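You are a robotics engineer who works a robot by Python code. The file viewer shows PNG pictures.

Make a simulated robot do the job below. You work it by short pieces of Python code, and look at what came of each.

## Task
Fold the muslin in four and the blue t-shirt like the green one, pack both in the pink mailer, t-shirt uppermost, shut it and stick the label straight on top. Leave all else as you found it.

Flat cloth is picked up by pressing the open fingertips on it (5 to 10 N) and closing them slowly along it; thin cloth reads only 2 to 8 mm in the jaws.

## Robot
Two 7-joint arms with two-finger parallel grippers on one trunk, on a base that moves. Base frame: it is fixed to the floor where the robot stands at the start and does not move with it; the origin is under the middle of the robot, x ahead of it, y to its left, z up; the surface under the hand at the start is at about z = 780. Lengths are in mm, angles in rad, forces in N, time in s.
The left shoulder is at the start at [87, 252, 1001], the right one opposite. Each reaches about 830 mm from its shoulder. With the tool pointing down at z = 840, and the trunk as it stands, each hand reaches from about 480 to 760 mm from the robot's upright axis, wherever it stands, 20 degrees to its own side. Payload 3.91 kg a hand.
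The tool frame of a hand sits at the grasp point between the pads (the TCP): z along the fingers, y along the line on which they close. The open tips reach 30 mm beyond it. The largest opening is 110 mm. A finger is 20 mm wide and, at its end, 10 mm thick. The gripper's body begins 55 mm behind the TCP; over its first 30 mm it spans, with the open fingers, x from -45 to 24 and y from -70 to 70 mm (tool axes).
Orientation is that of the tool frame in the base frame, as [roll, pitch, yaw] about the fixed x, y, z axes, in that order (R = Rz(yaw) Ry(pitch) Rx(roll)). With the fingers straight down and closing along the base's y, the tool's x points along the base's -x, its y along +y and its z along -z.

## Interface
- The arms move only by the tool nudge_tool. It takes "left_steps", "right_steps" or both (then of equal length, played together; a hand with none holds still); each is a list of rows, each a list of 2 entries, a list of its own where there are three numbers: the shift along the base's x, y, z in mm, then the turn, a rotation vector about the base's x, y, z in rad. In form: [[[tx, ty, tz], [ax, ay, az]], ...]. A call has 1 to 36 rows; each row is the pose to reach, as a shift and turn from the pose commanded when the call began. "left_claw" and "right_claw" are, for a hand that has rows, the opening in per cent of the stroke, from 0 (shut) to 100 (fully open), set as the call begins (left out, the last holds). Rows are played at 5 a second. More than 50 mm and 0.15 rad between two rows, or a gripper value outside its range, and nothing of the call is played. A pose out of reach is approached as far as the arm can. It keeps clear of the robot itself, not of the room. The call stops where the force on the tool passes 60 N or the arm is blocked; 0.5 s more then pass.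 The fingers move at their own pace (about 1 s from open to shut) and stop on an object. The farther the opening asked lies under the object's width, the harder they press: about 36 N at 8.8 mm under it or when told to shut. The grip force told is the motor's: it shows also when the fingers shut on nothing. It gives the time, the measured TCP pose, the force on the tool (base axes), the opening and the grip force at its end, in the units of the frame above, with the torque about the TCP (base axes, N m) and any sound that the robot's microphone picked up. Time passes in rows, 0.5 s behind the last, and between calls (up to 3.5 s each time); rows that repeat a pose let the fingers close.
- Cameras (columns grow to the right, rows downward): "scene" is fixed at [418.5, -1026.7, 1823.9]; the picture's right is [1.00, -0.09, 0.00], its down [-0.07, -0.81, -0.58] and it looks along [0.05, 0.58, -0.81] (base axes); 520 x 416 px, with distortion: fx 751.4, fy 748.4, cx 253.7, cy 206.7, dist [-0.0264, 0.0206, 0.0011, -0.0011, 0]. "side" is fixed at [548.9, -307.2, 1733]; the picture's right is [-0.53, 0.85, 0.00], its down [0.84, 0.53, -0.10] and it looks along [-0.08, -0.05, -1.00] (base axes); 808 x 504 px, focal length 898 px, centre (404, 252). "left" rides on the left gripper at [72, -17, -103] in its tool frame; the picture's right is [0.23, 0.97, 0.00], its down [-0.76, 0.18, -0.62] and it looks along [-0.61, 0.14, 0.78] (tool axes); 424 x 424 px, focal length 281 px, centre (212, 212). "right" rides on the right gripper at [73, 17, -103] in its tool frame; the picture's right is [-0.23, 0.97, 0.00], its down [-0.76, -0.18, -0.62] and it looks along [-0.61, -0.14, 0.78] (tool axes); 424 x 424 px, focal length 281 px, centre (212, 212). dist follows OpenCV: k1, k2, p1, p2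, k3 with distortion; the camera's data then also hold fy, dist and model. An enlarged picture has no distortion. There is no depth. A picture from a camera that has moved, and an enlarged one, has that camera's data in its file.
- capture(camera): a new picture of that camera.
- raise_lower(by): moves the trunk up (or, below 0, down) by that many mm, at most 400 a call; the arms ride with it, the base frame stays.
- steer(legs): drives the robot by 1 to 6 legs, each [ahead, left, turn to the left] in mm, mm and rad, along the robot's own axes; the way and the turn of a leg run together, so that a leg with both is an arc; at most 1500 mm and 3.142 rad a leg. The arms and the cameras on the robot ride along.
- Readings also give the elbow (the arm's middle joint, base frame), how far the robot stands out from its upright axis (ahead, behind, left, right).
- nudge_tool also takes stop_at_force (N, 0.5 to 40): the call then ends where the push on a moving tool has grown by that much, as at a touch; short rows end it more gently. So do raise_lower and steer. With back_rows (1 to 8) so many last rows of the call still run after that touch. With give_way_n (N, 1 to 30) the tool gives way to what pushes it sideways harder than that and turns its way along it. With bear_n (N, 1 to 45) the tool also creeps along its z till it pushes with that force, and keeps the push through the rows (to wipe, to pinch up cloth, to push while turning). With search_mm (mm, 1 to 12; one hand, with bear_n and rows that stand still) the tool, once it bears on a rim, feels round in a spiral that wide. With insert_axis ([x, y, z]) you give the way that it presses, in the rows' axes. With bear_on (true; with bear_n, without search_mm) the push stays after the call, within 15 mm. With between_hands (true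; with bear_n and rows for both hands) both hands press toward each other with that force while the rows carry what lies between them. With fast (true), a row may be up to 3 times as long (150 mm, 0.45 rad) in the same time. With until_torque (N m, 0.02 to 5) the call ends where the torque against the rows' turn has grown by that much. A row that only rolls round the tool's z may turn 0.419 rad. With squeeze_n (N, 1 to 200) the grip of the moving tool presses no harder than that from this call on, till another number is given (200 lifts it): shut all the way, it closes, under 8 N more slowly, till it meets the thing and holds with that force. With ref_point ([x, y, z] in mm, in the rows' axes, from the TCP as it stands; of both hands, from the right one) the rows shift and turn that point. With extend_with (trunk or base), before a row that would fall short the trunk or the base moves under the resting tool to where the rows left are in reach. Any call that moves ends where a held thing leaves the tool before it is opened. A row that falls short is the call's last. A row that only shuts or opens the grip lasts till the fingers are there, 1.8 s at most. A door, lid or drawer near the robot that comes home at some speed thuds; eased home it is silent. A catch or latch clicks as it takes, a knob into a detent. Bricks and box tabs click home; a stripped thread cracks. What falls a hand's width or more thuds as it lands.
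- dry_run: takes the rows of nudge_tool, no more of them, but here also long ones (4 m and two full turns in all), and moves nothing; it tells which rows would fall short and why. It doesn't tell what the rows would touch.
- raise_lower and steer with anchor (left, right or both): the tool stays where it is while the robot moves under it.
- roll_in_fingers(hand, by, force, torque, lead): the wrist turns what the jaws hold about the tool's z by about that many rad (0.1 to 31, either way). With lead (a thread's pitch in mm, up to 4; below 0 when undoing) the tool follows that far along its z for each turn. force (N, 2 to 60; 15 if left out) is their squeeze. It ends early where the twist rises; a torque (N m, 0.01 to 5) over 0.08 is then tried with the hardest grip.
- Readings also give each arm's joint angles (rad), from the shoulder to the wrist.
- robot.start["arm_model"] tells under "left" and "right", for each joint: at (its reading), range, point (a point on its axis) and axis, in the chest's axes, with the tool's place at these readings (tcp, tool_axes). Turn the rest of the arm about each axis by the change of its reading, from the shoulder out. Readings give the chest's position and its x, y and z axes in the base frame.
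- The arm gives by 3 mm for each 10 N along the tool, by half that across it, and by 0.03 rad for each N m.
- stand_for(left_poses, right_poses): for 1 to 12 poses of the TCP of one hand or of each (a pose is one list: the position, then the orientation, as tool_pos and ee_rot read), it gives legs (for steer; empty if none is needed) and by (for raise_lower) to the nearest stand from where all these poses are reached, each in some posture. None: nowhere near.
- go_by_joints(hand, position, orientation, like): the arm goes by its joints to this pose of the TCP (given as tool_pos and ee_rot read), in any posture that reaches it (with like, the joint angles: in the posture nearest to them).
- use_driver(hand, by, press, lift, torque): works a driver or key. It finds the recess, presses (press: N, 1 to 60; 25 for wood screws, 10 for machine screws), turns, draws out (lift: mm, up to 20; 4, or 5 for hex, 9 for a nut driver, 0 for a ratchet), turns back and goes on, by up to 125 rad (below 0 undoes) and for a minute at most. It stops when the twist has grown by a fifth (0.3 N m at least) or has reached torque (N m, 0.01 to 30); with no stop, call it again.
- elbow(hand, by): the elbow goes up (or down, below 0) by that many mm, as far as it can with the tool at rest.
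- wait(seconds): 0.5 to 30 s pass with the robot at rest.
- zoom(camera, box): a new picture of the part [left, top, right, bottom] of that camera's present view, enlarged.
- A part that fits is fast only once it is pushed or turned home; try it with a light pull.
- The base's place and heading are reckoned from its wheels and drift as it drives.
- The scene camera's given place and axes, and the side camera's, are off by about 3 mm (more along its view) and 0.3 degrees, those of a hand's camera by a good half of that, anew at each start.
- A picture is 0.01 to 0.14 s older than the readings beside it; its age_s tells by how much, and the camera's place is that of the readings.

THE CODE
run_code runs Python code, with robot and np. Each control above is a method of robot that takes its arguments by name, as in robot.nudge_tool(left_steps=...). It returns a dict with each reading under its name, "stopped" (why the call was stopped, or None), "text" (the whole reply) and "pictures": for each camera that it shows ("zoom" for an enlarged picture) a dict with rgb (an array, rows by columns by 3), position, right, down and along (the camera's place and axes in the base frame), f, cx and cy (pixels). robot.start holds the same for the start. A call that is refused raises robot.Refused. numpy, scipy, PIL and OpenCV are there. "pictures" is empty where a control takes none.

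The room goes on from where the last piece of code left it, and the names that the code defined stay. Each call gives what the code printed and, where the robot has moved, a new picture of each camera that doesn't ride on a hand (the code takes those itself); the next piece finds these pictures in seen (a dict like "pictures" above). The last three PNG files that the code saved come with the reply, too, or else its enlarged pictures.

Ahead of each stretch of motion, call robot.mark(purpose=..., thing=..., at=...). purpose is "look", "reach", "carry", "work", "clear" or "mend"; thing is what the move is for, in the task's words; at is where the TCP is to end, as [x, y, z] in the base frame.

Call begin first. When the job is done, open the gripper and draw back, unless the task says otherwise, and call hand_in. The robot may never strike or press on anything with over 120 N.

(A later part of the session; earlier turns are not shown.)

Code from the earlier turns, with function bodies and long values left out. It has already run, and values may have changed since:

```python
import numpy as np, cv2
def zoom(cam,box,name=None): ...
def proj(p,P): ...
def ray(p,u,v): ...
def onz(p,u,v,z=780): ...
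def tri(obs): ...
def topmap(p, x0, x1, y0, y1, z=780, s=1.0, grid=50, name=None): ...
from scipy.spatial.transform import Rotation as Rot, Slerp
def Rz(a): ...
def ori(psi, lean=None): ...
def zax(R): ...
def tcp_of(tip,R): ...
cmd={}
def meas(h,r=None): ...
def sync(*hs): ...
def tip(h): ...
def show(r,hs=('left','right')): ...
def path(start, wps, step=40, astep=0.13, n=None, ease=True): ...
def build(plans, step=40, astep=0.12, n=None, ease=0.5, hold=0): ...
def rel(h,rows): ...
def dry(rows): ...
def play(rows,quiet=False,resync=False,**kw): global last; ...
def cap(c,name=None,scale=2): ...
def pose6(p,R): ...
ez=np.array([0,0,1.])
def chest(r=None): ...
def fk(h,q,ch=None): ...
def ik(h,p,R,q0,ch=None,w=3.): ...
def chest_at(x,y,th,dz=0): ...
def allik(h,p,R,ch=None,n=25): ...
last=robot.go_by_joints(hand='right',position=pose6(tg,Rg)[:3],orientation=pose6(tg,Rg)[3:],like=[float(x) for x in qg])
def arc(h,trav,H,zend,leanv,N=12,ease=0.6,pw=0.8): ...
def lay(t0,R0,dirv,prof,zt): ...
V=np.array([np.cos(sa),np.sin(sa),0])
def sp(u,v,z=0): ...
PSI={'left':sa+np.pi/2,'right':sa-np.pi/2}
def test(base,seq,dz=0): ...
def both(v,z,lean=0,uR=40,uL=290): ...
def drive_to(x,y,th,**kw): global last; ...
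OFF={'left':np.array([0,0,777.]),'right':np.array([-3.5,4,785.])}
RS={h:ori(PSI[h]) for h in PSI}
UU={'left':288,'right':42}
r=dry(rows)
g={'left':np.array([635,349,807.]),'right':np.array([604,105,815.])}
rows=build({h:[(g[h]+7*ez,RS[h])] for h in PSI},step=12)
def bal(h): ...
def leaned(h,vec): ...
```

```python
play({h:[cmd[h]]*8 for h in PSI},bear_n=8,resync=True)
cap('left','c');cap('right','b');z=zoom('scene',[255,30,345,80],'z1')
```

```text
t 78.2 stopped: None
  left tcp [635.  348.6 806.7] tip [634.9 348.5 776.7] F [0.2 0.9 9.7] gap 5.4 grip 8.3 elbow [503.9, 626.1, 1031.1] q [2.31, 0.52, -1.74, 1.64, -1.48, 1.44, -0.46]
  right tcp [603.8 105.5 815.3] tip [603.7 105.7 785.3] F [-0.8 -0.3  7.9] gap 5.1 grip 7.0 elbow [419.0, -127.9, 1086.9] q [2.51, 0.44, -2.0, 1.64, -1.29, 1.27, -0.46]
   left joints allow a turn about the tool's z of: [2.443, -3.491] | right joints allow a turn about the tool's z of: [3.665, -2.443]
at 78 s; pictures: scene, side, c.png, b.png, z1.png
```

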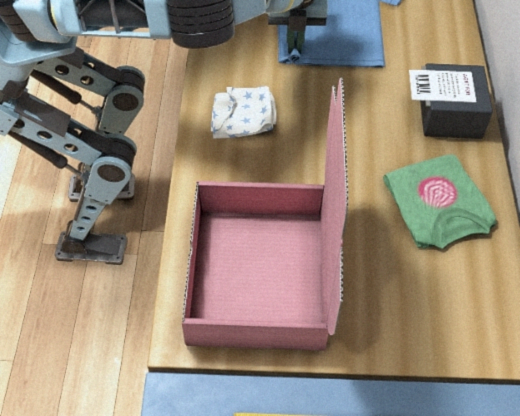

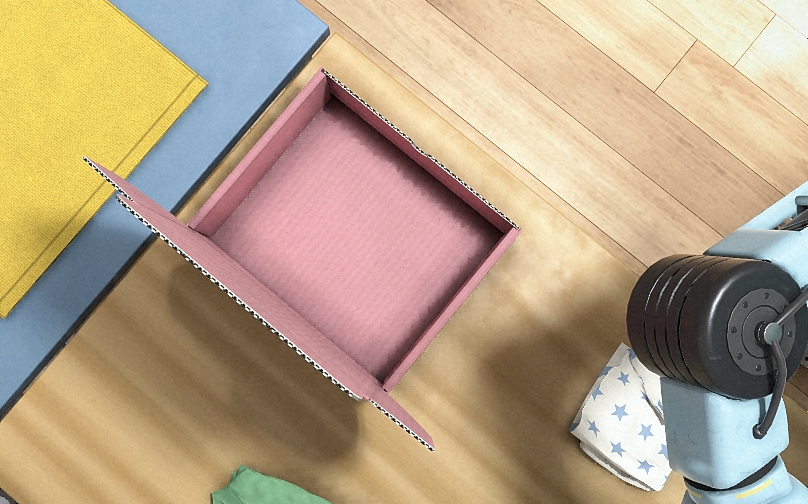

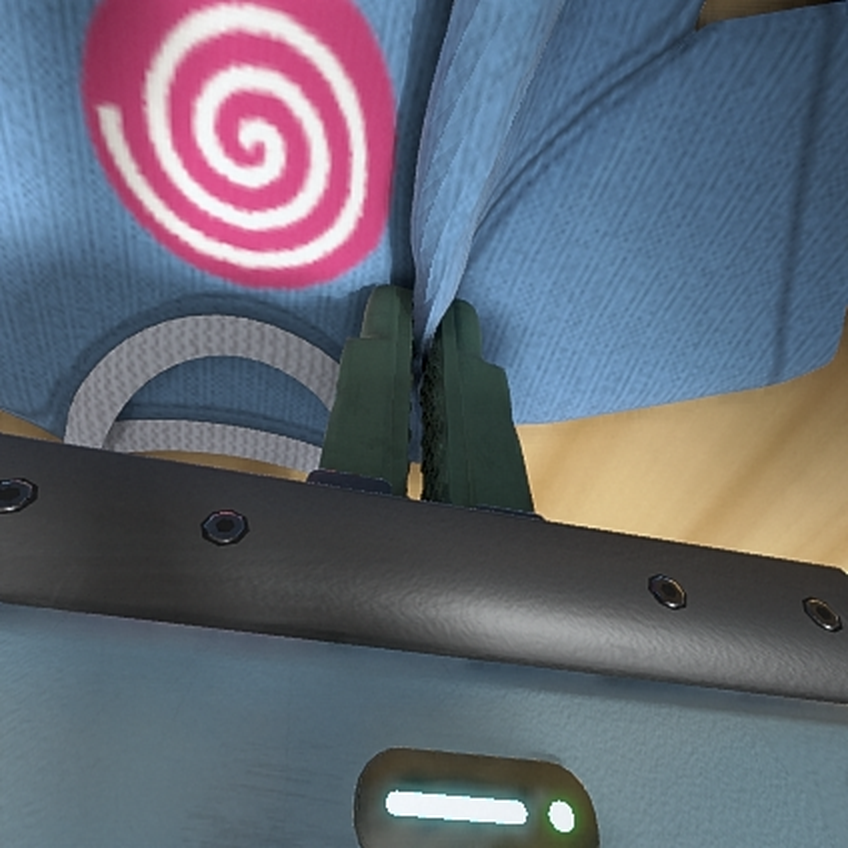

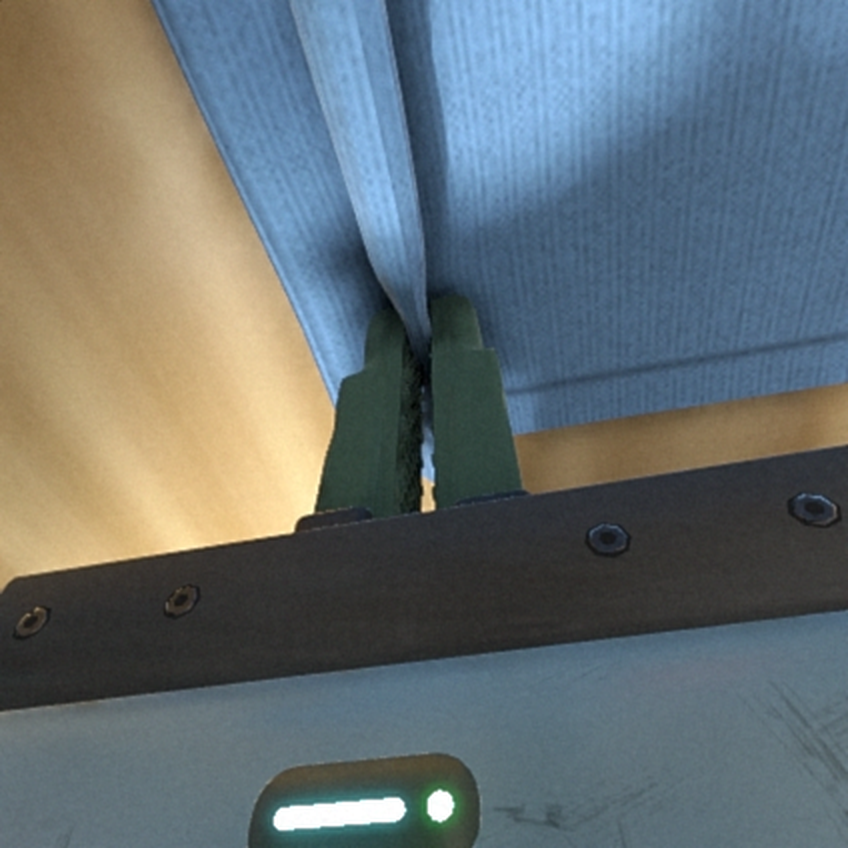

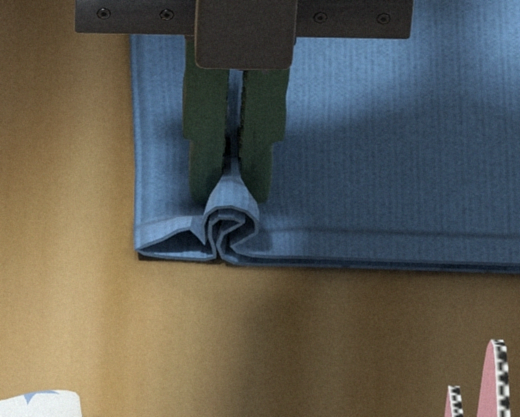

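```python
T0={h:cmd[h][0]+30*zax(cmd[h][1]) for h in PSI};R0={h:cmd[h][1] for h in PSI}
prof=[(0,6,0),(3,22,0),(10,45,0),(20,72,-.03),(33,98,-.07),(45,119,-.11),(54,132,-.14),(58,138,-.16)]
rows={h:lay(T0[h],R0[h],V,prof,T0[h][2]) for h in PSI}
robot.mark(purpose='work',thing='blue t-shirt',at=[float(x) for x in rows['left'][-1][0]])
play(rows,squeeze_n=10)
cap('left','c');cap('right','b');z=zoom('scene',[245,0,405,100],'z1')
```

```text
t 80.2 stopped: None
  left tcp [688.3 342.8 940.5] tip [692.9 342.3 910.9] F [ 0.4 -0.2 -0.2] gap 5.3 grip 8.1 elbow [497.2, 607.2, 1093.8] q [2.5, 0.45, -1.66, 1.45, -1.43, 1.57, -0.58]
  right tcp [657.   99.4 948.9] tip [661.7  98.8 919.3] F [-0.3  0.4  0. ] gap 4.2 grip 12.9 elbow [405.0, -111.0, 1141.7] q [2.68, 0.39, -1.9, 1.44, -1.24, 1.42, -0.58]
   left joints allow a turn about the tool's z of: [2.269, -3.665] | right joints allow a turn about the tool's z of: [3.665, -2.443]
at 81 s; pictures: scene, side, c.png, b.png, z1.png
```

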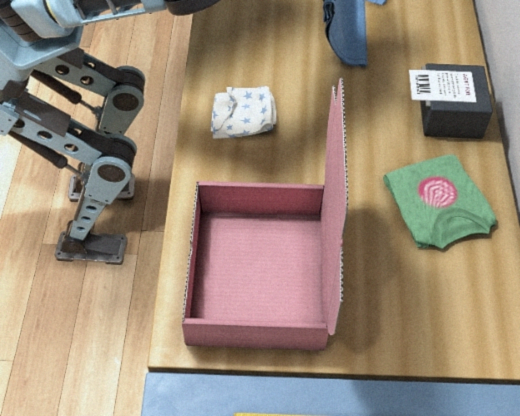

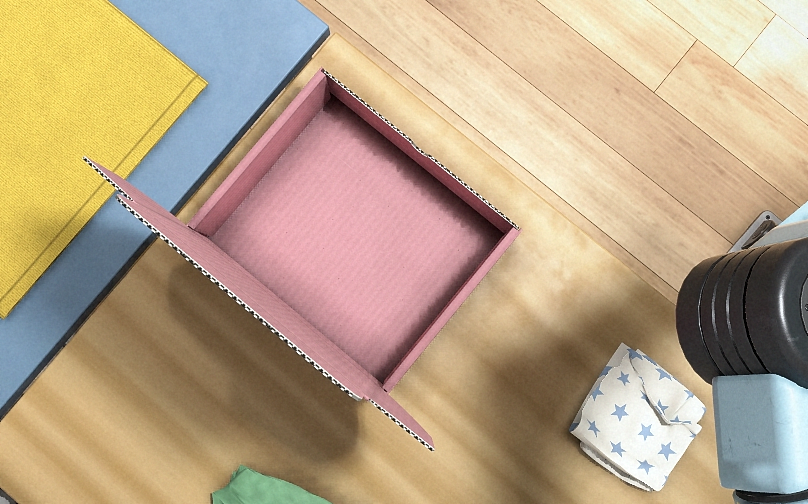

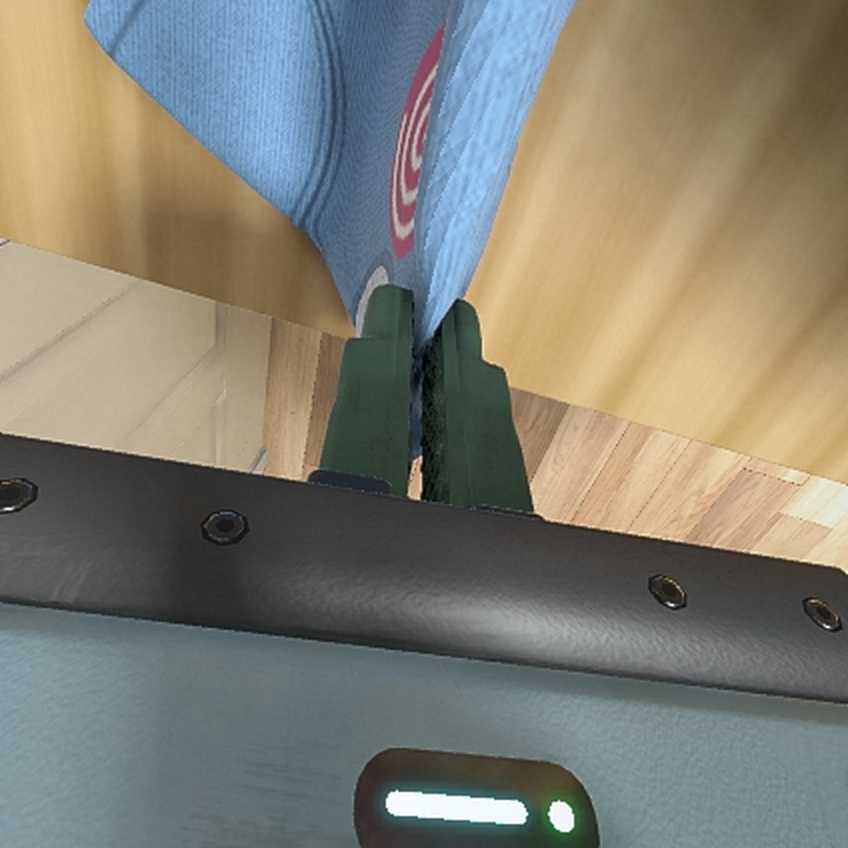

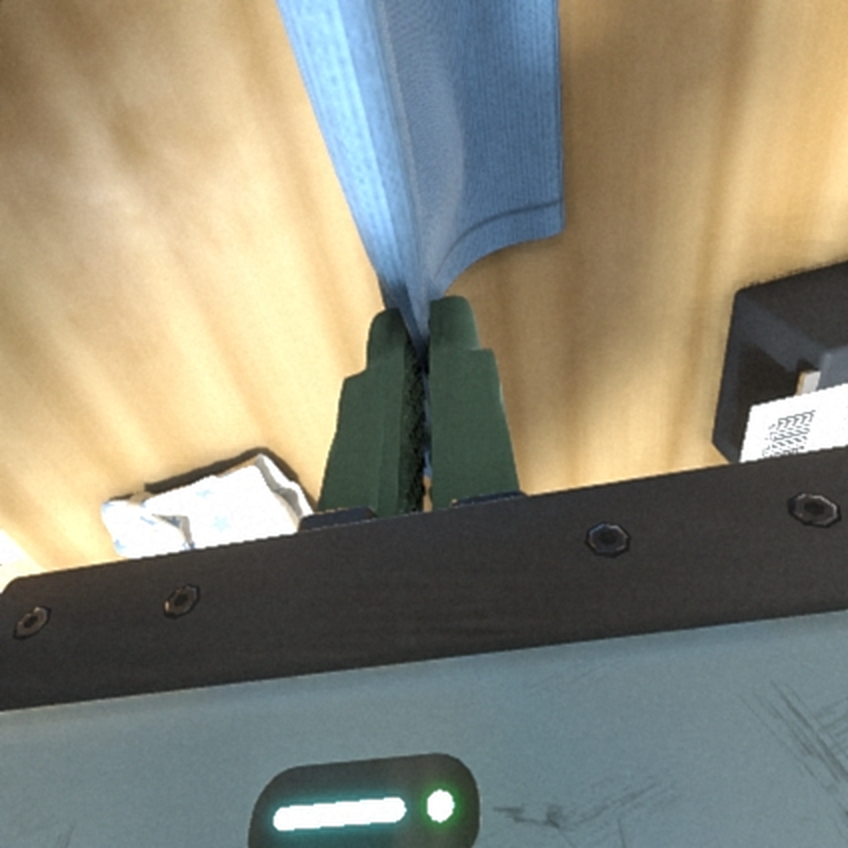

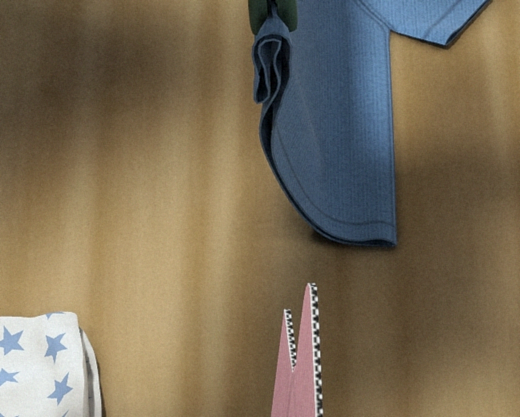

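```python
prof=[(52,133,-.2),(38,121,-.26),(19,104,-.32),(-3,84,-.38),(-25,63,-.44),(-45,45,-.5),(-61,31,-.55),(-73,22,-.59),(-80,17,-.62)]
rows={h:lay(T0[h],R0[h],V,prof,T0[h][2]) for h in PSI}
ret=[(-80,18.5,-.62),(-88,24,-.59),(-98,36,-.54),(-104,52,-.45),(-100,68,-.34)]
r=dry({h:rows[h]+lay(T0[h],R0[h],V,ret,T0[h][2]) for h in PSI})
if 'every row' in r['text']:
    robot.mark(purpose='work',thing='blue t-shirt',at=[float(x) for x in rows['left'][-1][0]])
    play(rows)
    cap('left','c');cap('right','b');z=zoom('scene',[205,0,365,100],'z1')
```

```text
every row is in reach
t 82.8 stopped: None
  left tcp [537.9 360.5 813.2] tip [555.  358.5 788.7] F [ 0.1 -0.9  0.4] gap 5.3 grip 8.3 elbow [485.9, 668.0, 1042.0] q [2.37, 0.65, -1.88, 2.41, -2.23, 1.48, 0.28]
  right tcp [507.  116.2 822.5] tip [524.2 114.2 798. ] F [-0.4  0.5 -0.3] gap 4.2 grip 12.3 elbow [399.0, -156.0, 1096.0] q [2.55, 0.53, -2.02, 2.4, -2.15, 1.37, 0.41]
   left joints allow a turn about the tool's z of: [3.665, -3.316] | right joints allow a turn about the tool's z of: [3.142, -3.665]
at 83 s; pictures: scene, side, c.png, b.png, z1.png
```

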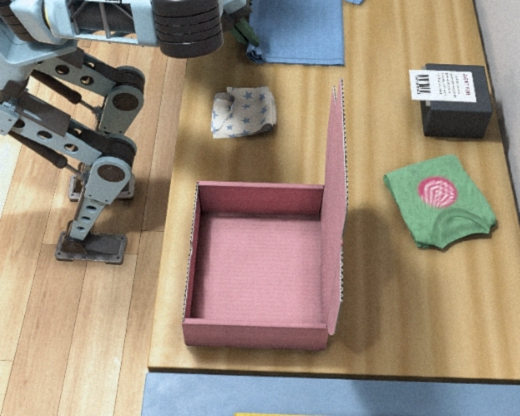

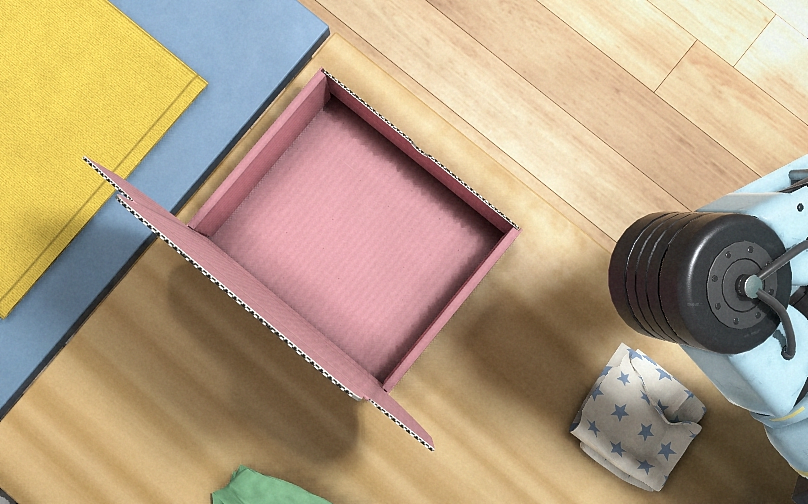

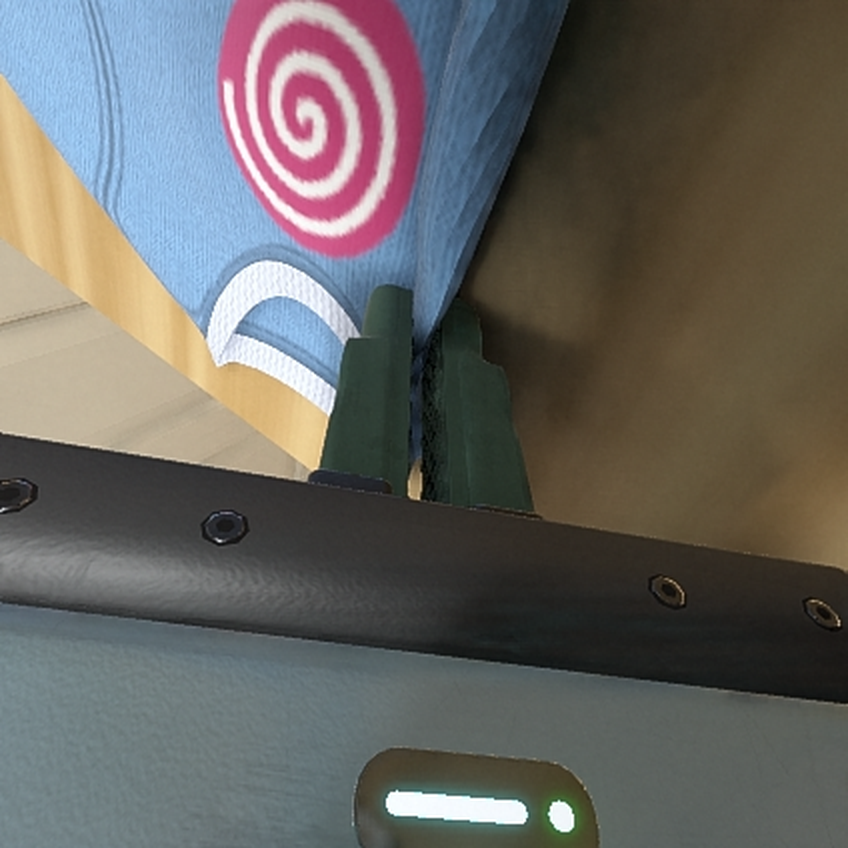

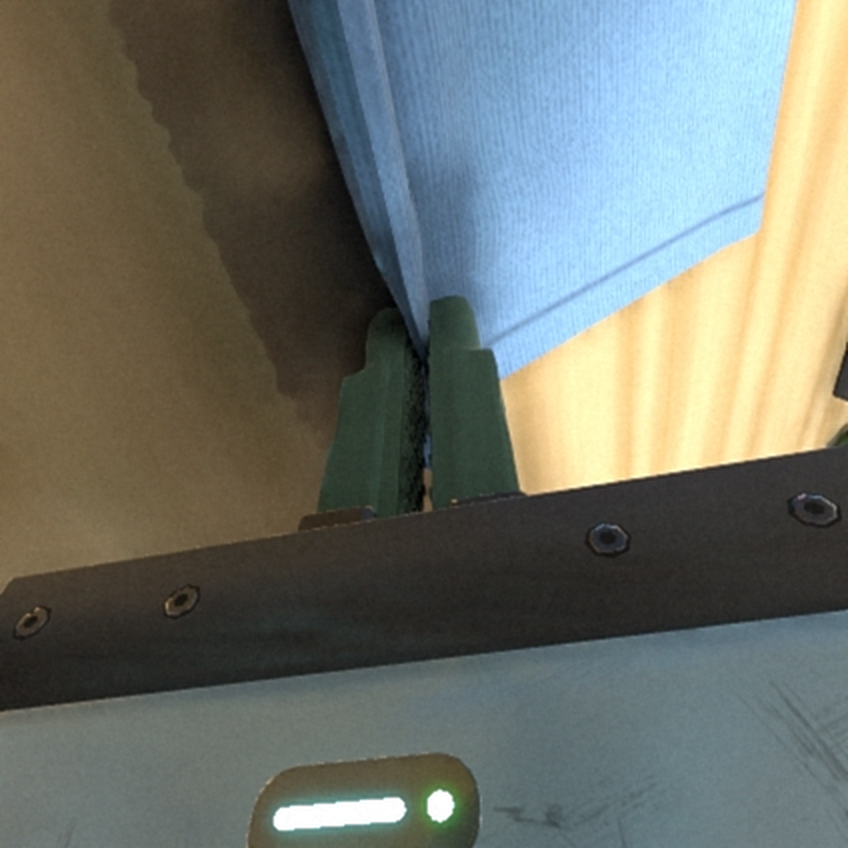

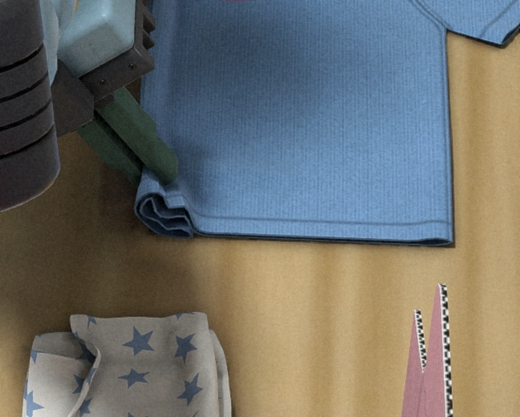

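```python
ret=[(-81,20,-.62),(-89,26,-.59),(-99,38,-.54),(-104,54,-.45)]
rows={h:lay(T0[h],R0[h],V,ret,T0[h][2]) for h in PSI}
robot.mark(purpose='clear',thing='blue t-shirt',at=[float(x) for x in rows['left'][-1][0]])
play(rows,left_claw=20,right_claw=20,squeeze_n=30,quiet=True)
prof=[(-96,68,-.36),(-76,76,-.27),(-48,78,-.18),(-18,74,-.1),(8,66,-.04),(27,56,0),(35,50,0)]
rows={h:lay(T0[h],R0[h],V,prof,T0[h][2]) for h in PSI}
robot.mark(purpose='reach',thing='blue t-shirt',at=[float(x) for x in rows['left'][-1][0]-50*ez])
play(rows,left_claw=56,right_claw=56)
Lp=cap('left');Rp=cap('right')
topmap(Lp,500,820,240,440,z=781,s=2.6,grid=20,name='c');topmap(Rp,470,770,20,220,z=788,s=2.6,grid=20,name='b');
z=zoom('scene',[225,20,355,80],'z1')
```

```text
t 86.3 stopped: None
  left tcp [669.8 345.3 851.6] tip [669.5 345.3 821.6] F [0.4 0.  0.4] gap 61.3 grip 0.1 elbow [507.0, 607.0, 1052.0] q [2.37, 0.46, -1.72, 1.47, -1.4, 1.52, -0.58]
  right tcp [638.8 101.2 860.9] tip [638.8 101.2 830.9] F [-0.3 -0.1  0.2] gap 61.1 grip 0.1 elbow [424.9, -119.0, 1081.1] q [2.47, 0.41, -1.84, 1.47, -1.3, 1.45, -0.56]
   left joints allow a turn about the tool's z of: [2.443, -3.665] | right joints allow a turn about the tool's z of: [3.84, -2.443]
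at 86 s; pictures: scene, side, c.png, b.png, z1.png
```

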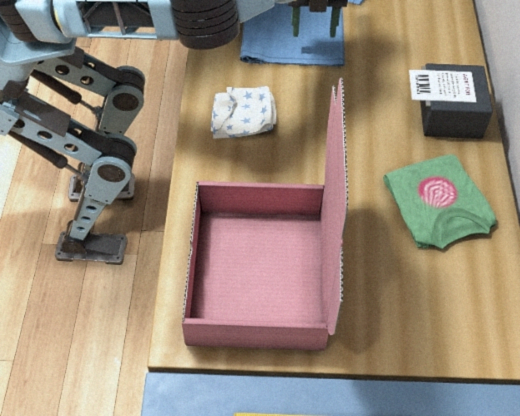

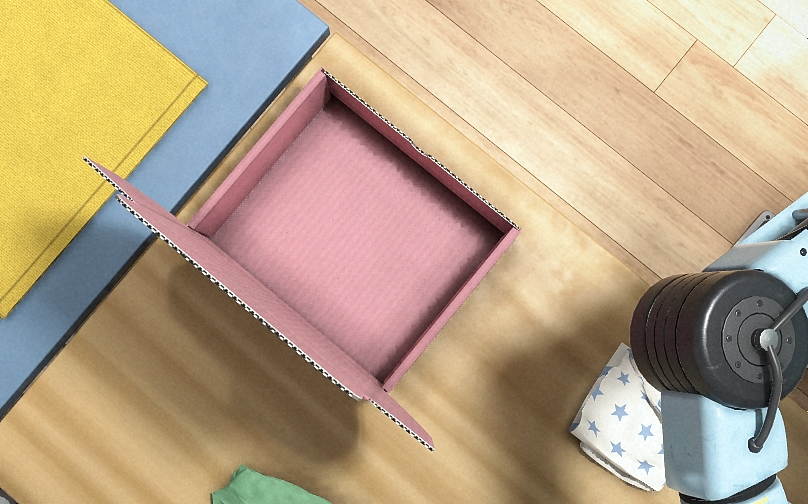

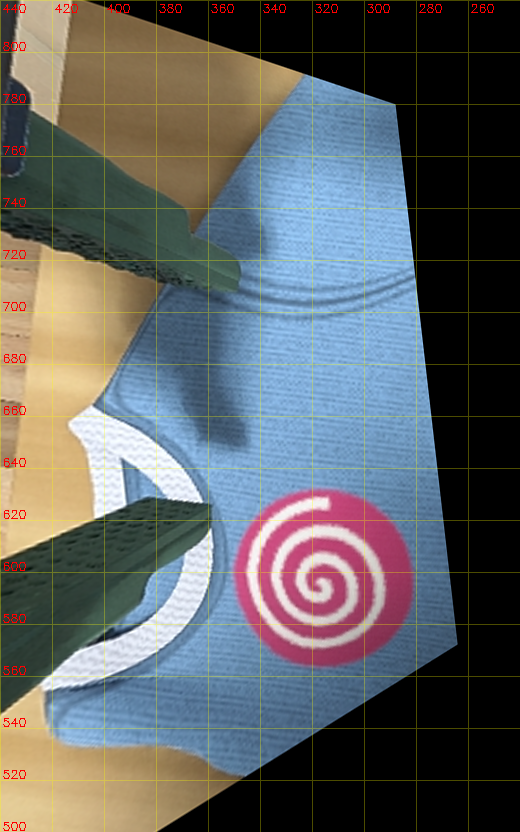

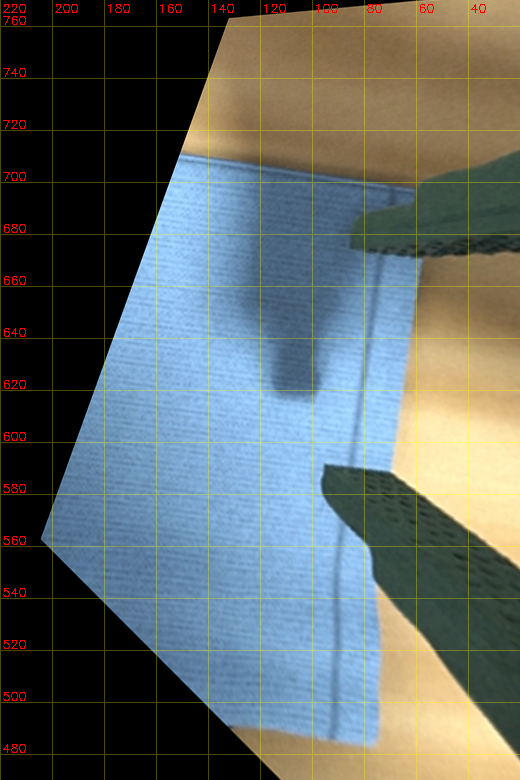

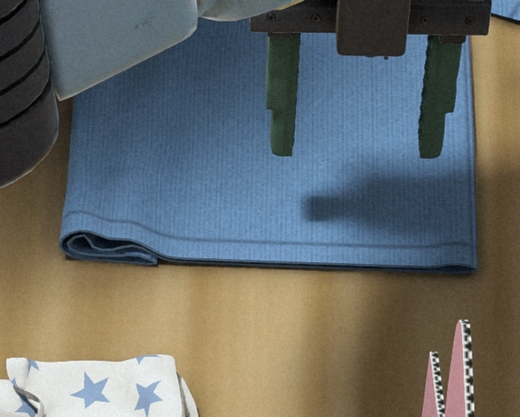

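```python
RS={'left':ori(PSI['left'],V*0.006),'right':ori(PSI['right'],V*0.003)}
g={'left':np.array([675.5,350,807.]),'right':np.array([642,100,815.])}
Tq={h:g[h]+30*zax(RS[h]) for h in PSI}
up2=[(0,6,0),(-3,24,0),(-10,50,0),(-24,82,0),(-46,110,0),(-76,128,0),(-108,135,0),(-128,136,0.02)]
dn2=[(-128,133,.06),(-114,120,.12),(-92,99,.19),(-68,77,.27),(-45,55,.35),(-24,37,.42),(-9,25,.48),(0,19,.52)]
ret2=[(1,21,.52),(8,28,.48),(16,40,.42),(20,56,.33)]
r=dry({h:[(g[h],RS[h])]+lay(Tq[h],RS[h],V,up2+dn2+ret2,Tq[h][2]) for h in PSI})
robot.mark(purpose='reach',thing='blue t-shirt',at=[float(x) for x in g['left']])
rows=build({h:[(g[h]+8*ez,RS[h])] for h in PSI},step=14);play(rows,quiet=True)
play({h:[cmd[h]]*5 for h in PSI},bear_n=9,resync=True)
for h in PSI: bal(h)
```

```text
every row is in reach
t 88.7 stopped: None
  left tcp [675.3 349.8 806.4] tip [675.1 350.  776.4] F [0.7 0.8 8.8] gap 61.3 grip 0.2 elbow [510.0, 605.9, 1028.1] q [2.3, 0.46, -1.74, 1.45, -1.46, 1.46, -0.59]
  right tcp [642.4  99.9 815.3] tip [642.5 100.  785.3] F [-0.3 -1.1  9.1] gap 61.1 grip 0.1 elbow [431.1, -118.0, 1056.0] q [2.39, 0.41, -1.86, 1.46, -1.36, 1.38, -0.56]
   left joints allow a turn about the tool's z of: [2.269, -3.665] | right joints allow a turn about the tool's z of: [3.84, -2.443]
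left centre of press [-16.9  -6.3   0. ] along closing 16.1 of 35.65
right centre of press [-10.1   6.9   0. ] along closing -10.8 of 35.55
at 89 s; pictures: scene, side
```

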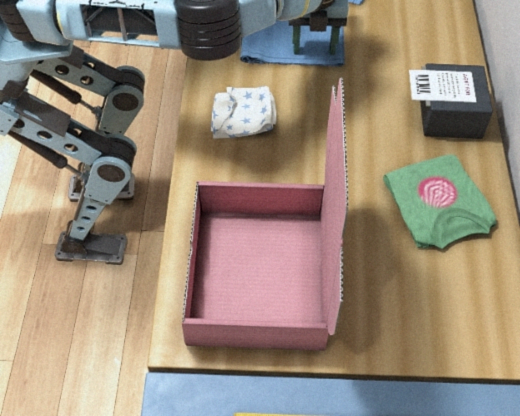

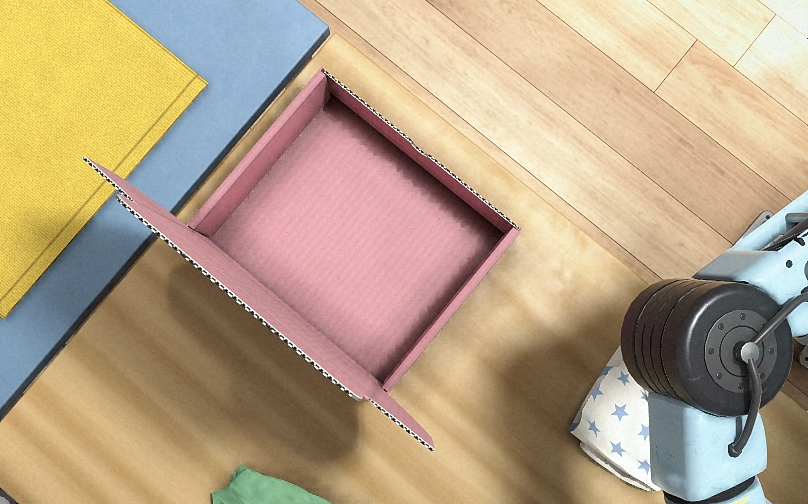

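```python
robot.mark(purpose='work',thing='blue t-shirt',at=[float(x) for x in cmd['left'][0]])
play({'left':[leaned('left',V*0.006)]*18,'right':[leaned('right',V*0.004)]*18},bear_n=8.5,left_claw=0,right_claw=0,squeeze_n=7,resync=True)
cap('left','c');cap('right','b');z=zoom('scene',[235,20,355,80],'z1')
```

```text
t 92.9 stopped: None
  left tcp [675.1 349.8 806.4] tip [674.8 349.8 776.4] F [ 0.1 -0.8  8.1] gap 6.2 grip 11.8 elbow [510.2, 607.0, 1027.1] q [2.29, 0.46, -1.74, 1.45, -1.46, 1.46, -0.6]
  right tcp [641.7  99.8 815.4] tip [641.8  99.9 785.4] F [0.2 0.9 9. ] gap 5.4 grip 7.1 elbow [431.0, -119.1, 1055.0] q [2.39, 0.41, -1.86, 1.46, -1.36, 1.38, -0.56]
   left joints allow a turn about the tool's z of: [2.269, -3.665] | right joints allow a turn about the tool's z of: [3.84, -2.443]
at 93 s; pictures: scene, side, c.png, b.png, z1.png
```

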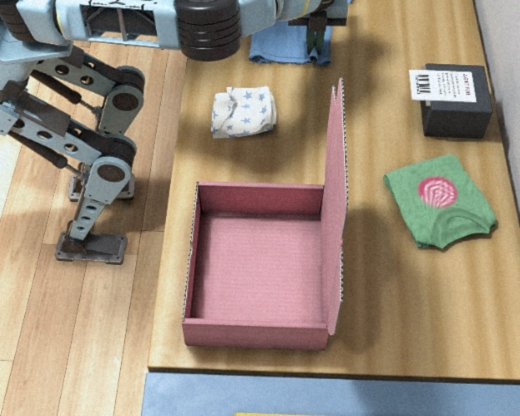

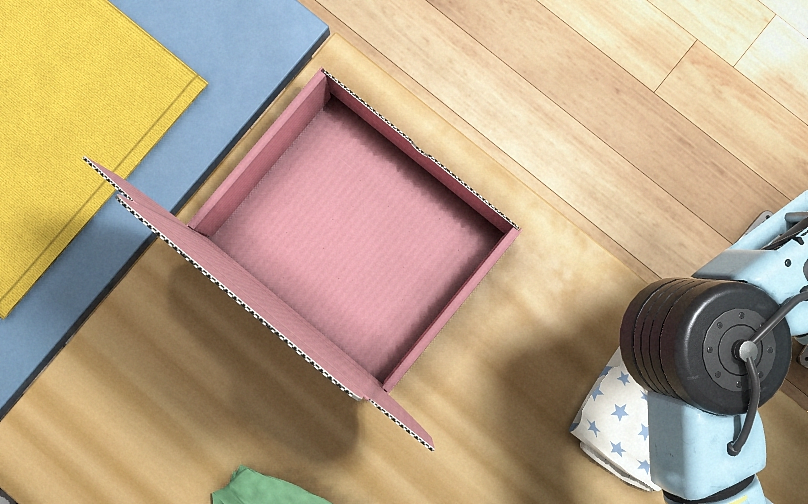

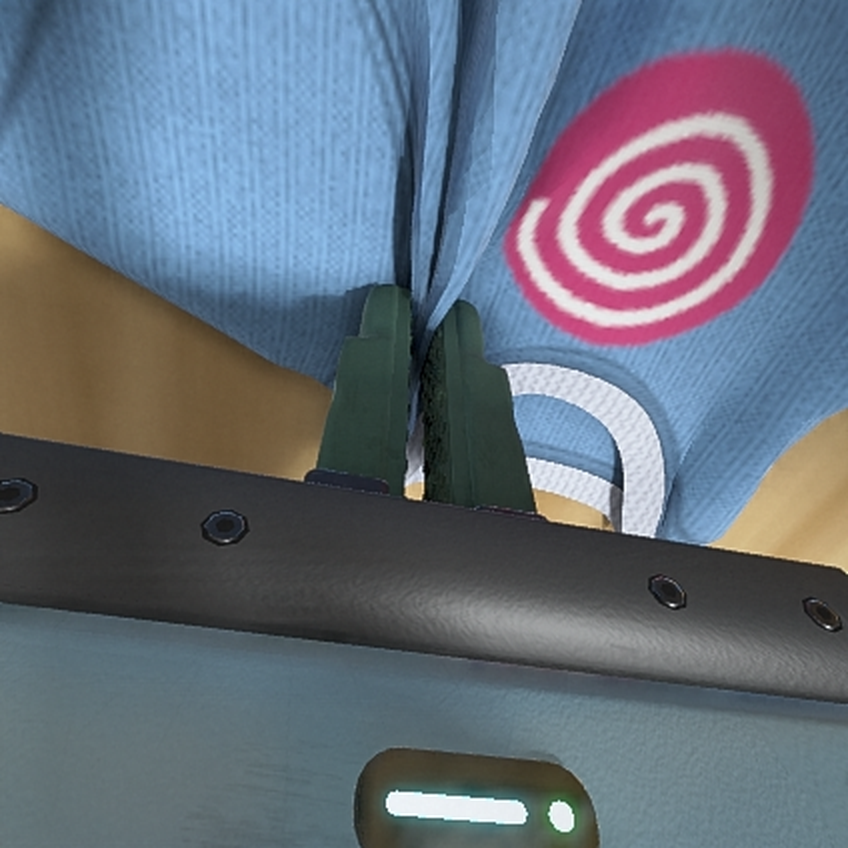

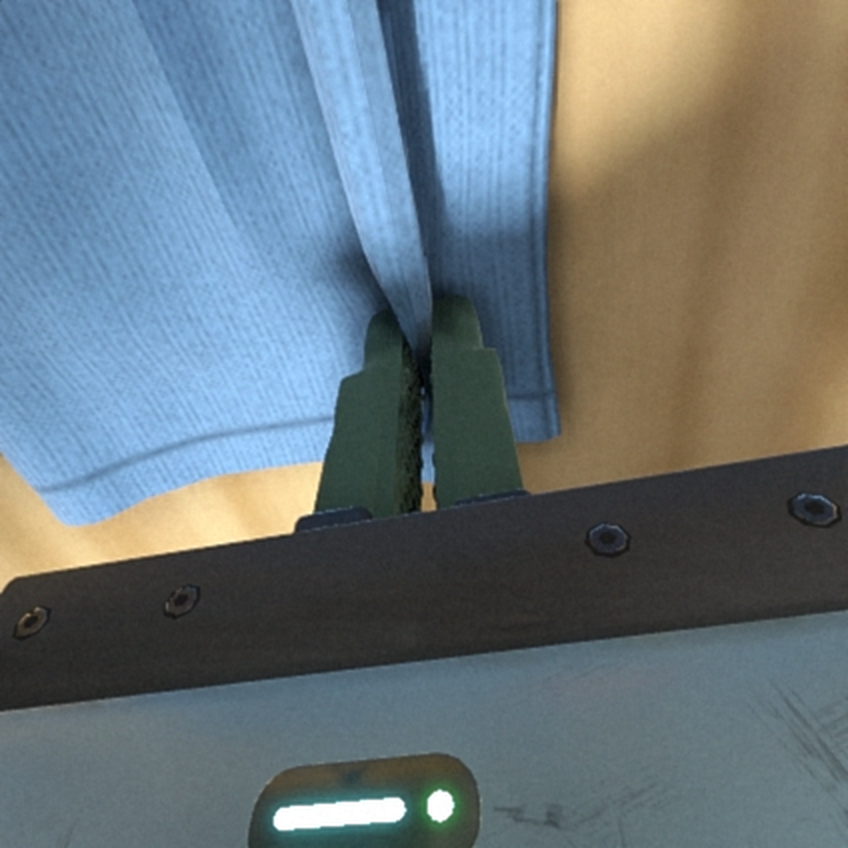

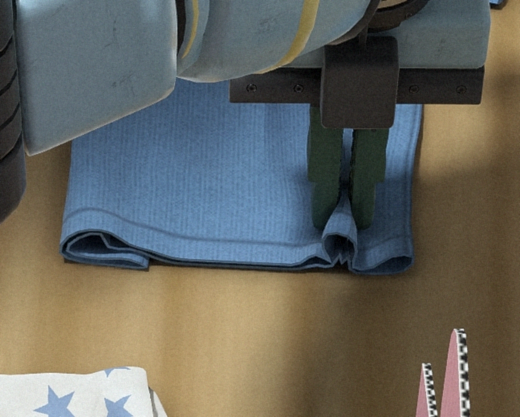

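```python
z=zoom('scene',[290,42,340,72],'z2')
T0={h:cmd[h][0]+30*zax(cmd[h][1]) for h in PSI};R0={h:cmd[h][1] for h in PSI}
rows={h:lay(T0[h],R0[h],V,up2,T0[h][2]) for h in PSI}
robot.mark(purpose='work',thing='blue t-shirt',at=[float(x) for x in rows['left'][-1][0]])
play({h:w[:3] for h,w in rows.items()},squeeze_n=10)
cap('left','c');z=zoom('scene',[235,5,355,80],'z1')
```

```text
t 94.0 stopped: None
  left tcp [666.1 351.5 852. ] tip [665.7 351.6 822. ] F [ 0.2 -0.2  0.1] gap 5.9 grip 10.2 elbow [505.9, 613.0, 1048.8] q [2.36, 0.48, -1.7, 1.49, -1.41, 1.54, -0.57]
  right tcp [632.1 100.6 860.6] tip [632.1 100.6 830.6] F [-0.1  0.1  0.2] gap 5.1 grip 6.0 elbow [423.2, -125.0, 1076.9] q [2.46, 0.43, -1.82, 1.5, -1.32, 1.46, -0.55]
   left joints allow a turn about the tool's z of: [2.443, -3.665] | right joints allow a turn about the tool's z of: [3.84, -2.443]
at 94 s; pictures: scene, side, z2.png, c.png, z1.png
```

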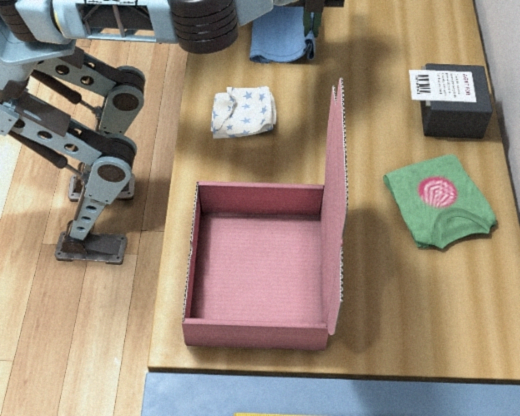

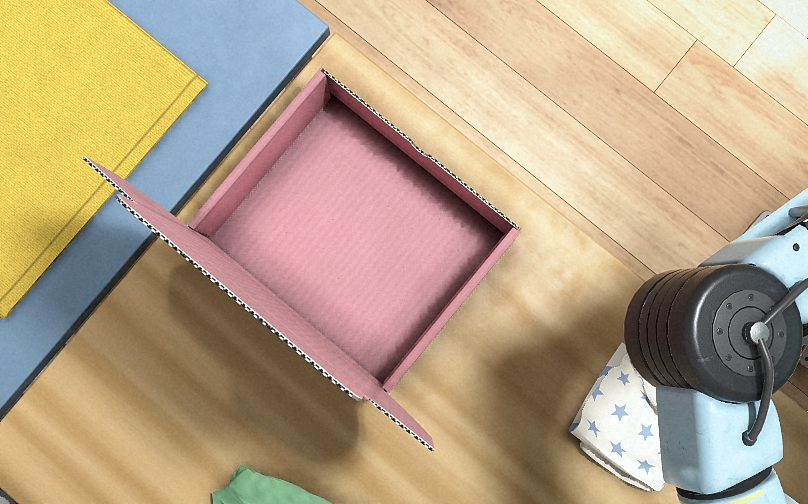

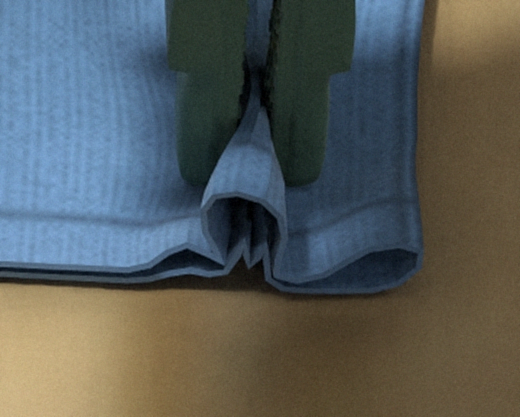

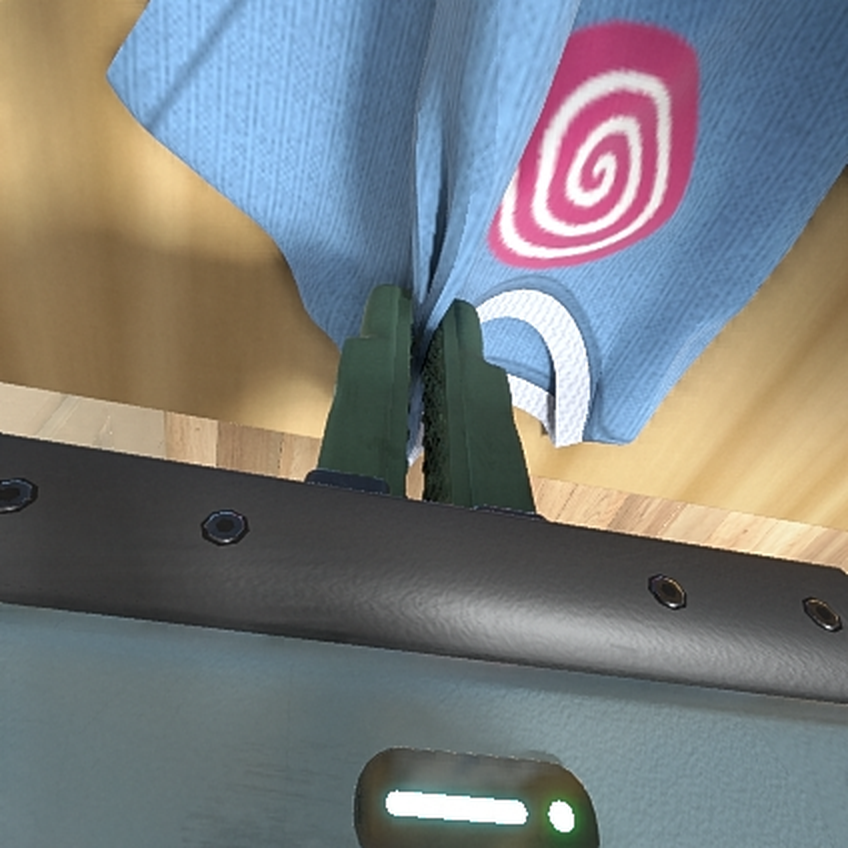

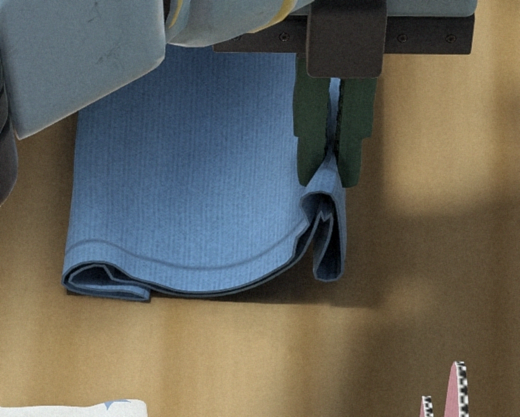

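```python
up2b=[(-26,80,0),(-50,105,0),(-78,121,0),(-106,128,0),(-126,130,0.02)]
rows={h:lay(T0[h],R0[h],V,up2b,T0[h][2]) for h in PSI}
play(rows)
cap('left','c');cap('right','b');z=zoom('scene',[225,0,345,90],'z1')
```

```text
t 95.6 stopped: None
  left tcp [550.7 364.9 931.8] tip [549.6 365.2 901.8] F [ 0.4 -0.3  0.3] gap 5.9 grip 10.8 elbow [478.2, 660.0, 1094.1] q [2.52, 0.62, -1.6, 1.91, -1.23, 1.65, -0.28]
  right tcp [517.3 113.8 940.8] tip [516.6 113.8 910.8] F [0.1 0.5 0.4] gap 5.1 grip 6.3 elbow [381.1, -161.1, 1129.1] q [2.66, 0.56, -1.73, 1.9, -1.15, 1.54, -0.27]
   left joints allow a turn about the tool's z of: [2.793, -3.491] | right joints allow a turn about the tool's z of: [3.316, -2.793]
at 96 s; pictures: scene, side, c.png, b.png, z1.png
```

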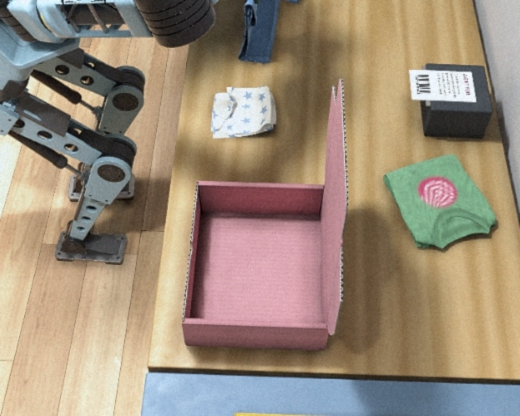

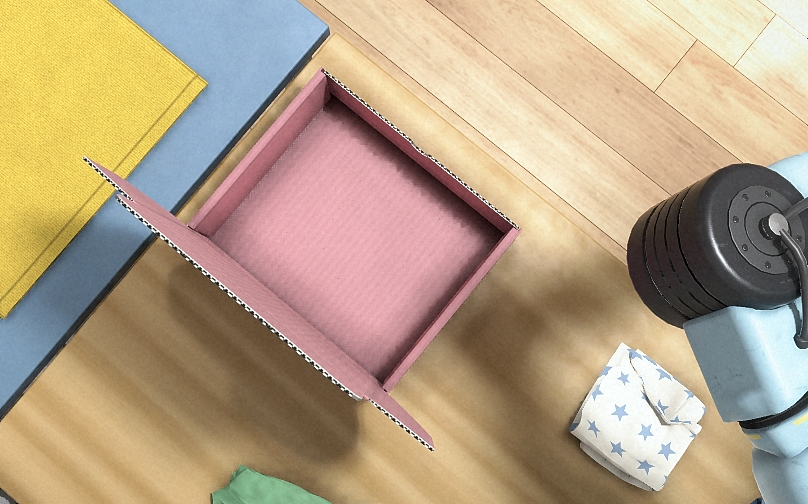

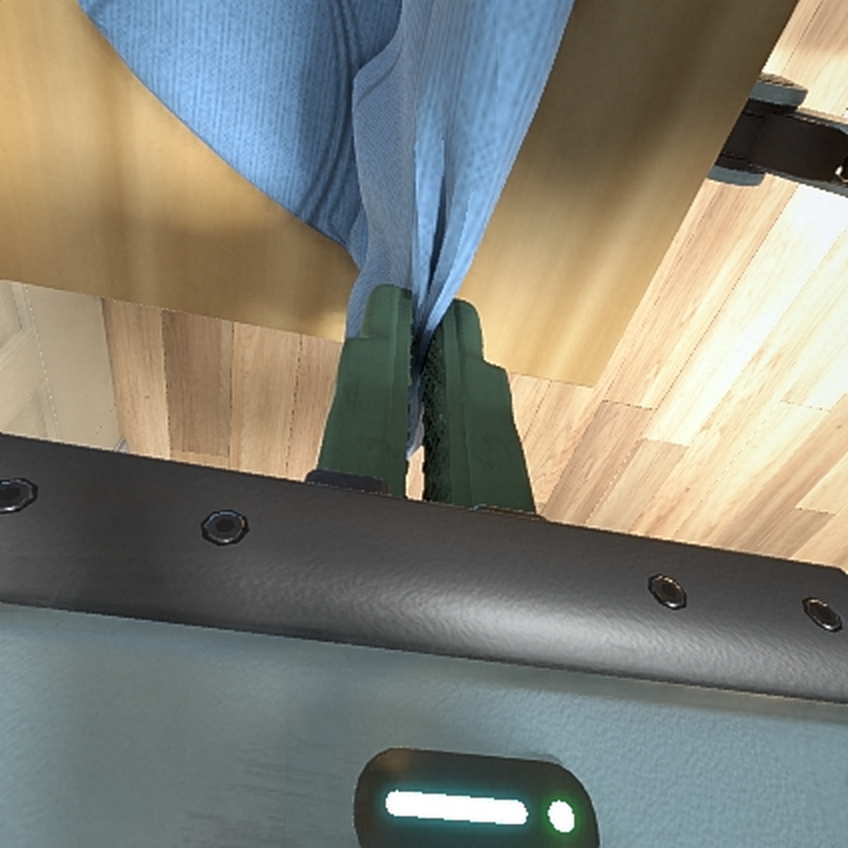

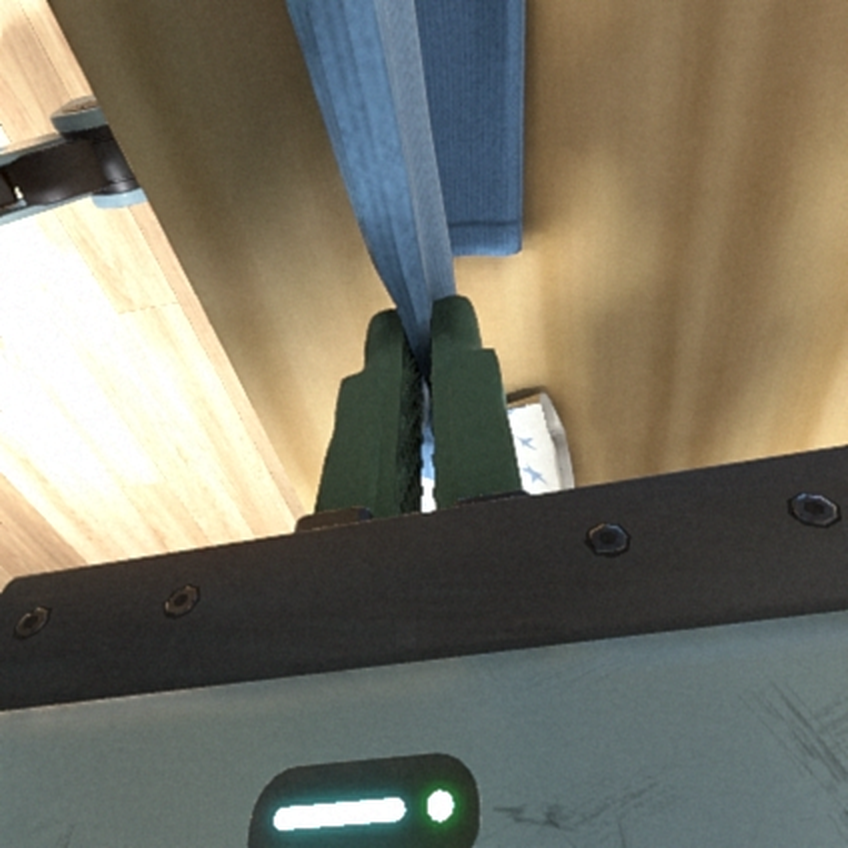

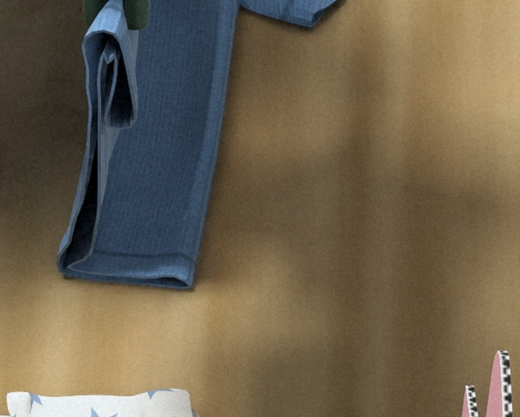

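```python
dn2=[(-122,126,.08),(-110,112,.16),(-94,92,.25),(-77,71,.34),(-61,51,.42),(-47,34,.49),(-37,23,.54),(-33,18,.57)]
ret2=[(-32,21,.57),(-24,28,.53),(-15,40,.46),(-11,56,.36)]
rows={h:lay(T0[h],R0[h],V,dn2,T0[h][2]) for h in PSI}
r=dry({h:rows[h]+lay(T0[h],R0[h],V,ret2,T0[h][2]) for h in PSI})
if 'every row' in r['text']:
    robot.mark(purpose='work',thing='blue t-shirt',at=[float(x) for x in rows['left'][-1][0]])
    play(rows)
    cap('left','c');cap('right','b');z=zoom('scene',[225,0,345,90],'z1')
```

```text
every row is in reach
t 98.7 stopped: None
  left tcp [659.3 352.6 814.9] tip [642.9 354.7 789.8] F [0.  0.2 0.5] gap 5.6 grip 8.9 elbow [522.1, 529.9, 1004.0] q [2.21, 0.22, -1.73, 0.89, -1.1, 1.92, -0.87]
  right tcp [625.3 101.6 824.2] tip [609.1 103.2 799. ] F [0.4 0.1 0.4] gap 4.6 grip 11.4 elbow [457.1, -52.9, 1021.1] q [2.27, 0.2, -1.82, 0.92, -1.0, 1.87, -0.85]
   left joints allow a turn about the tool's z of: [2.094, -4.014] | right joints allow a turn about the tool's z of: [4.014, -2.094]
at 99 s; pictures: scene, side, c.png, b.png, z1.png
```

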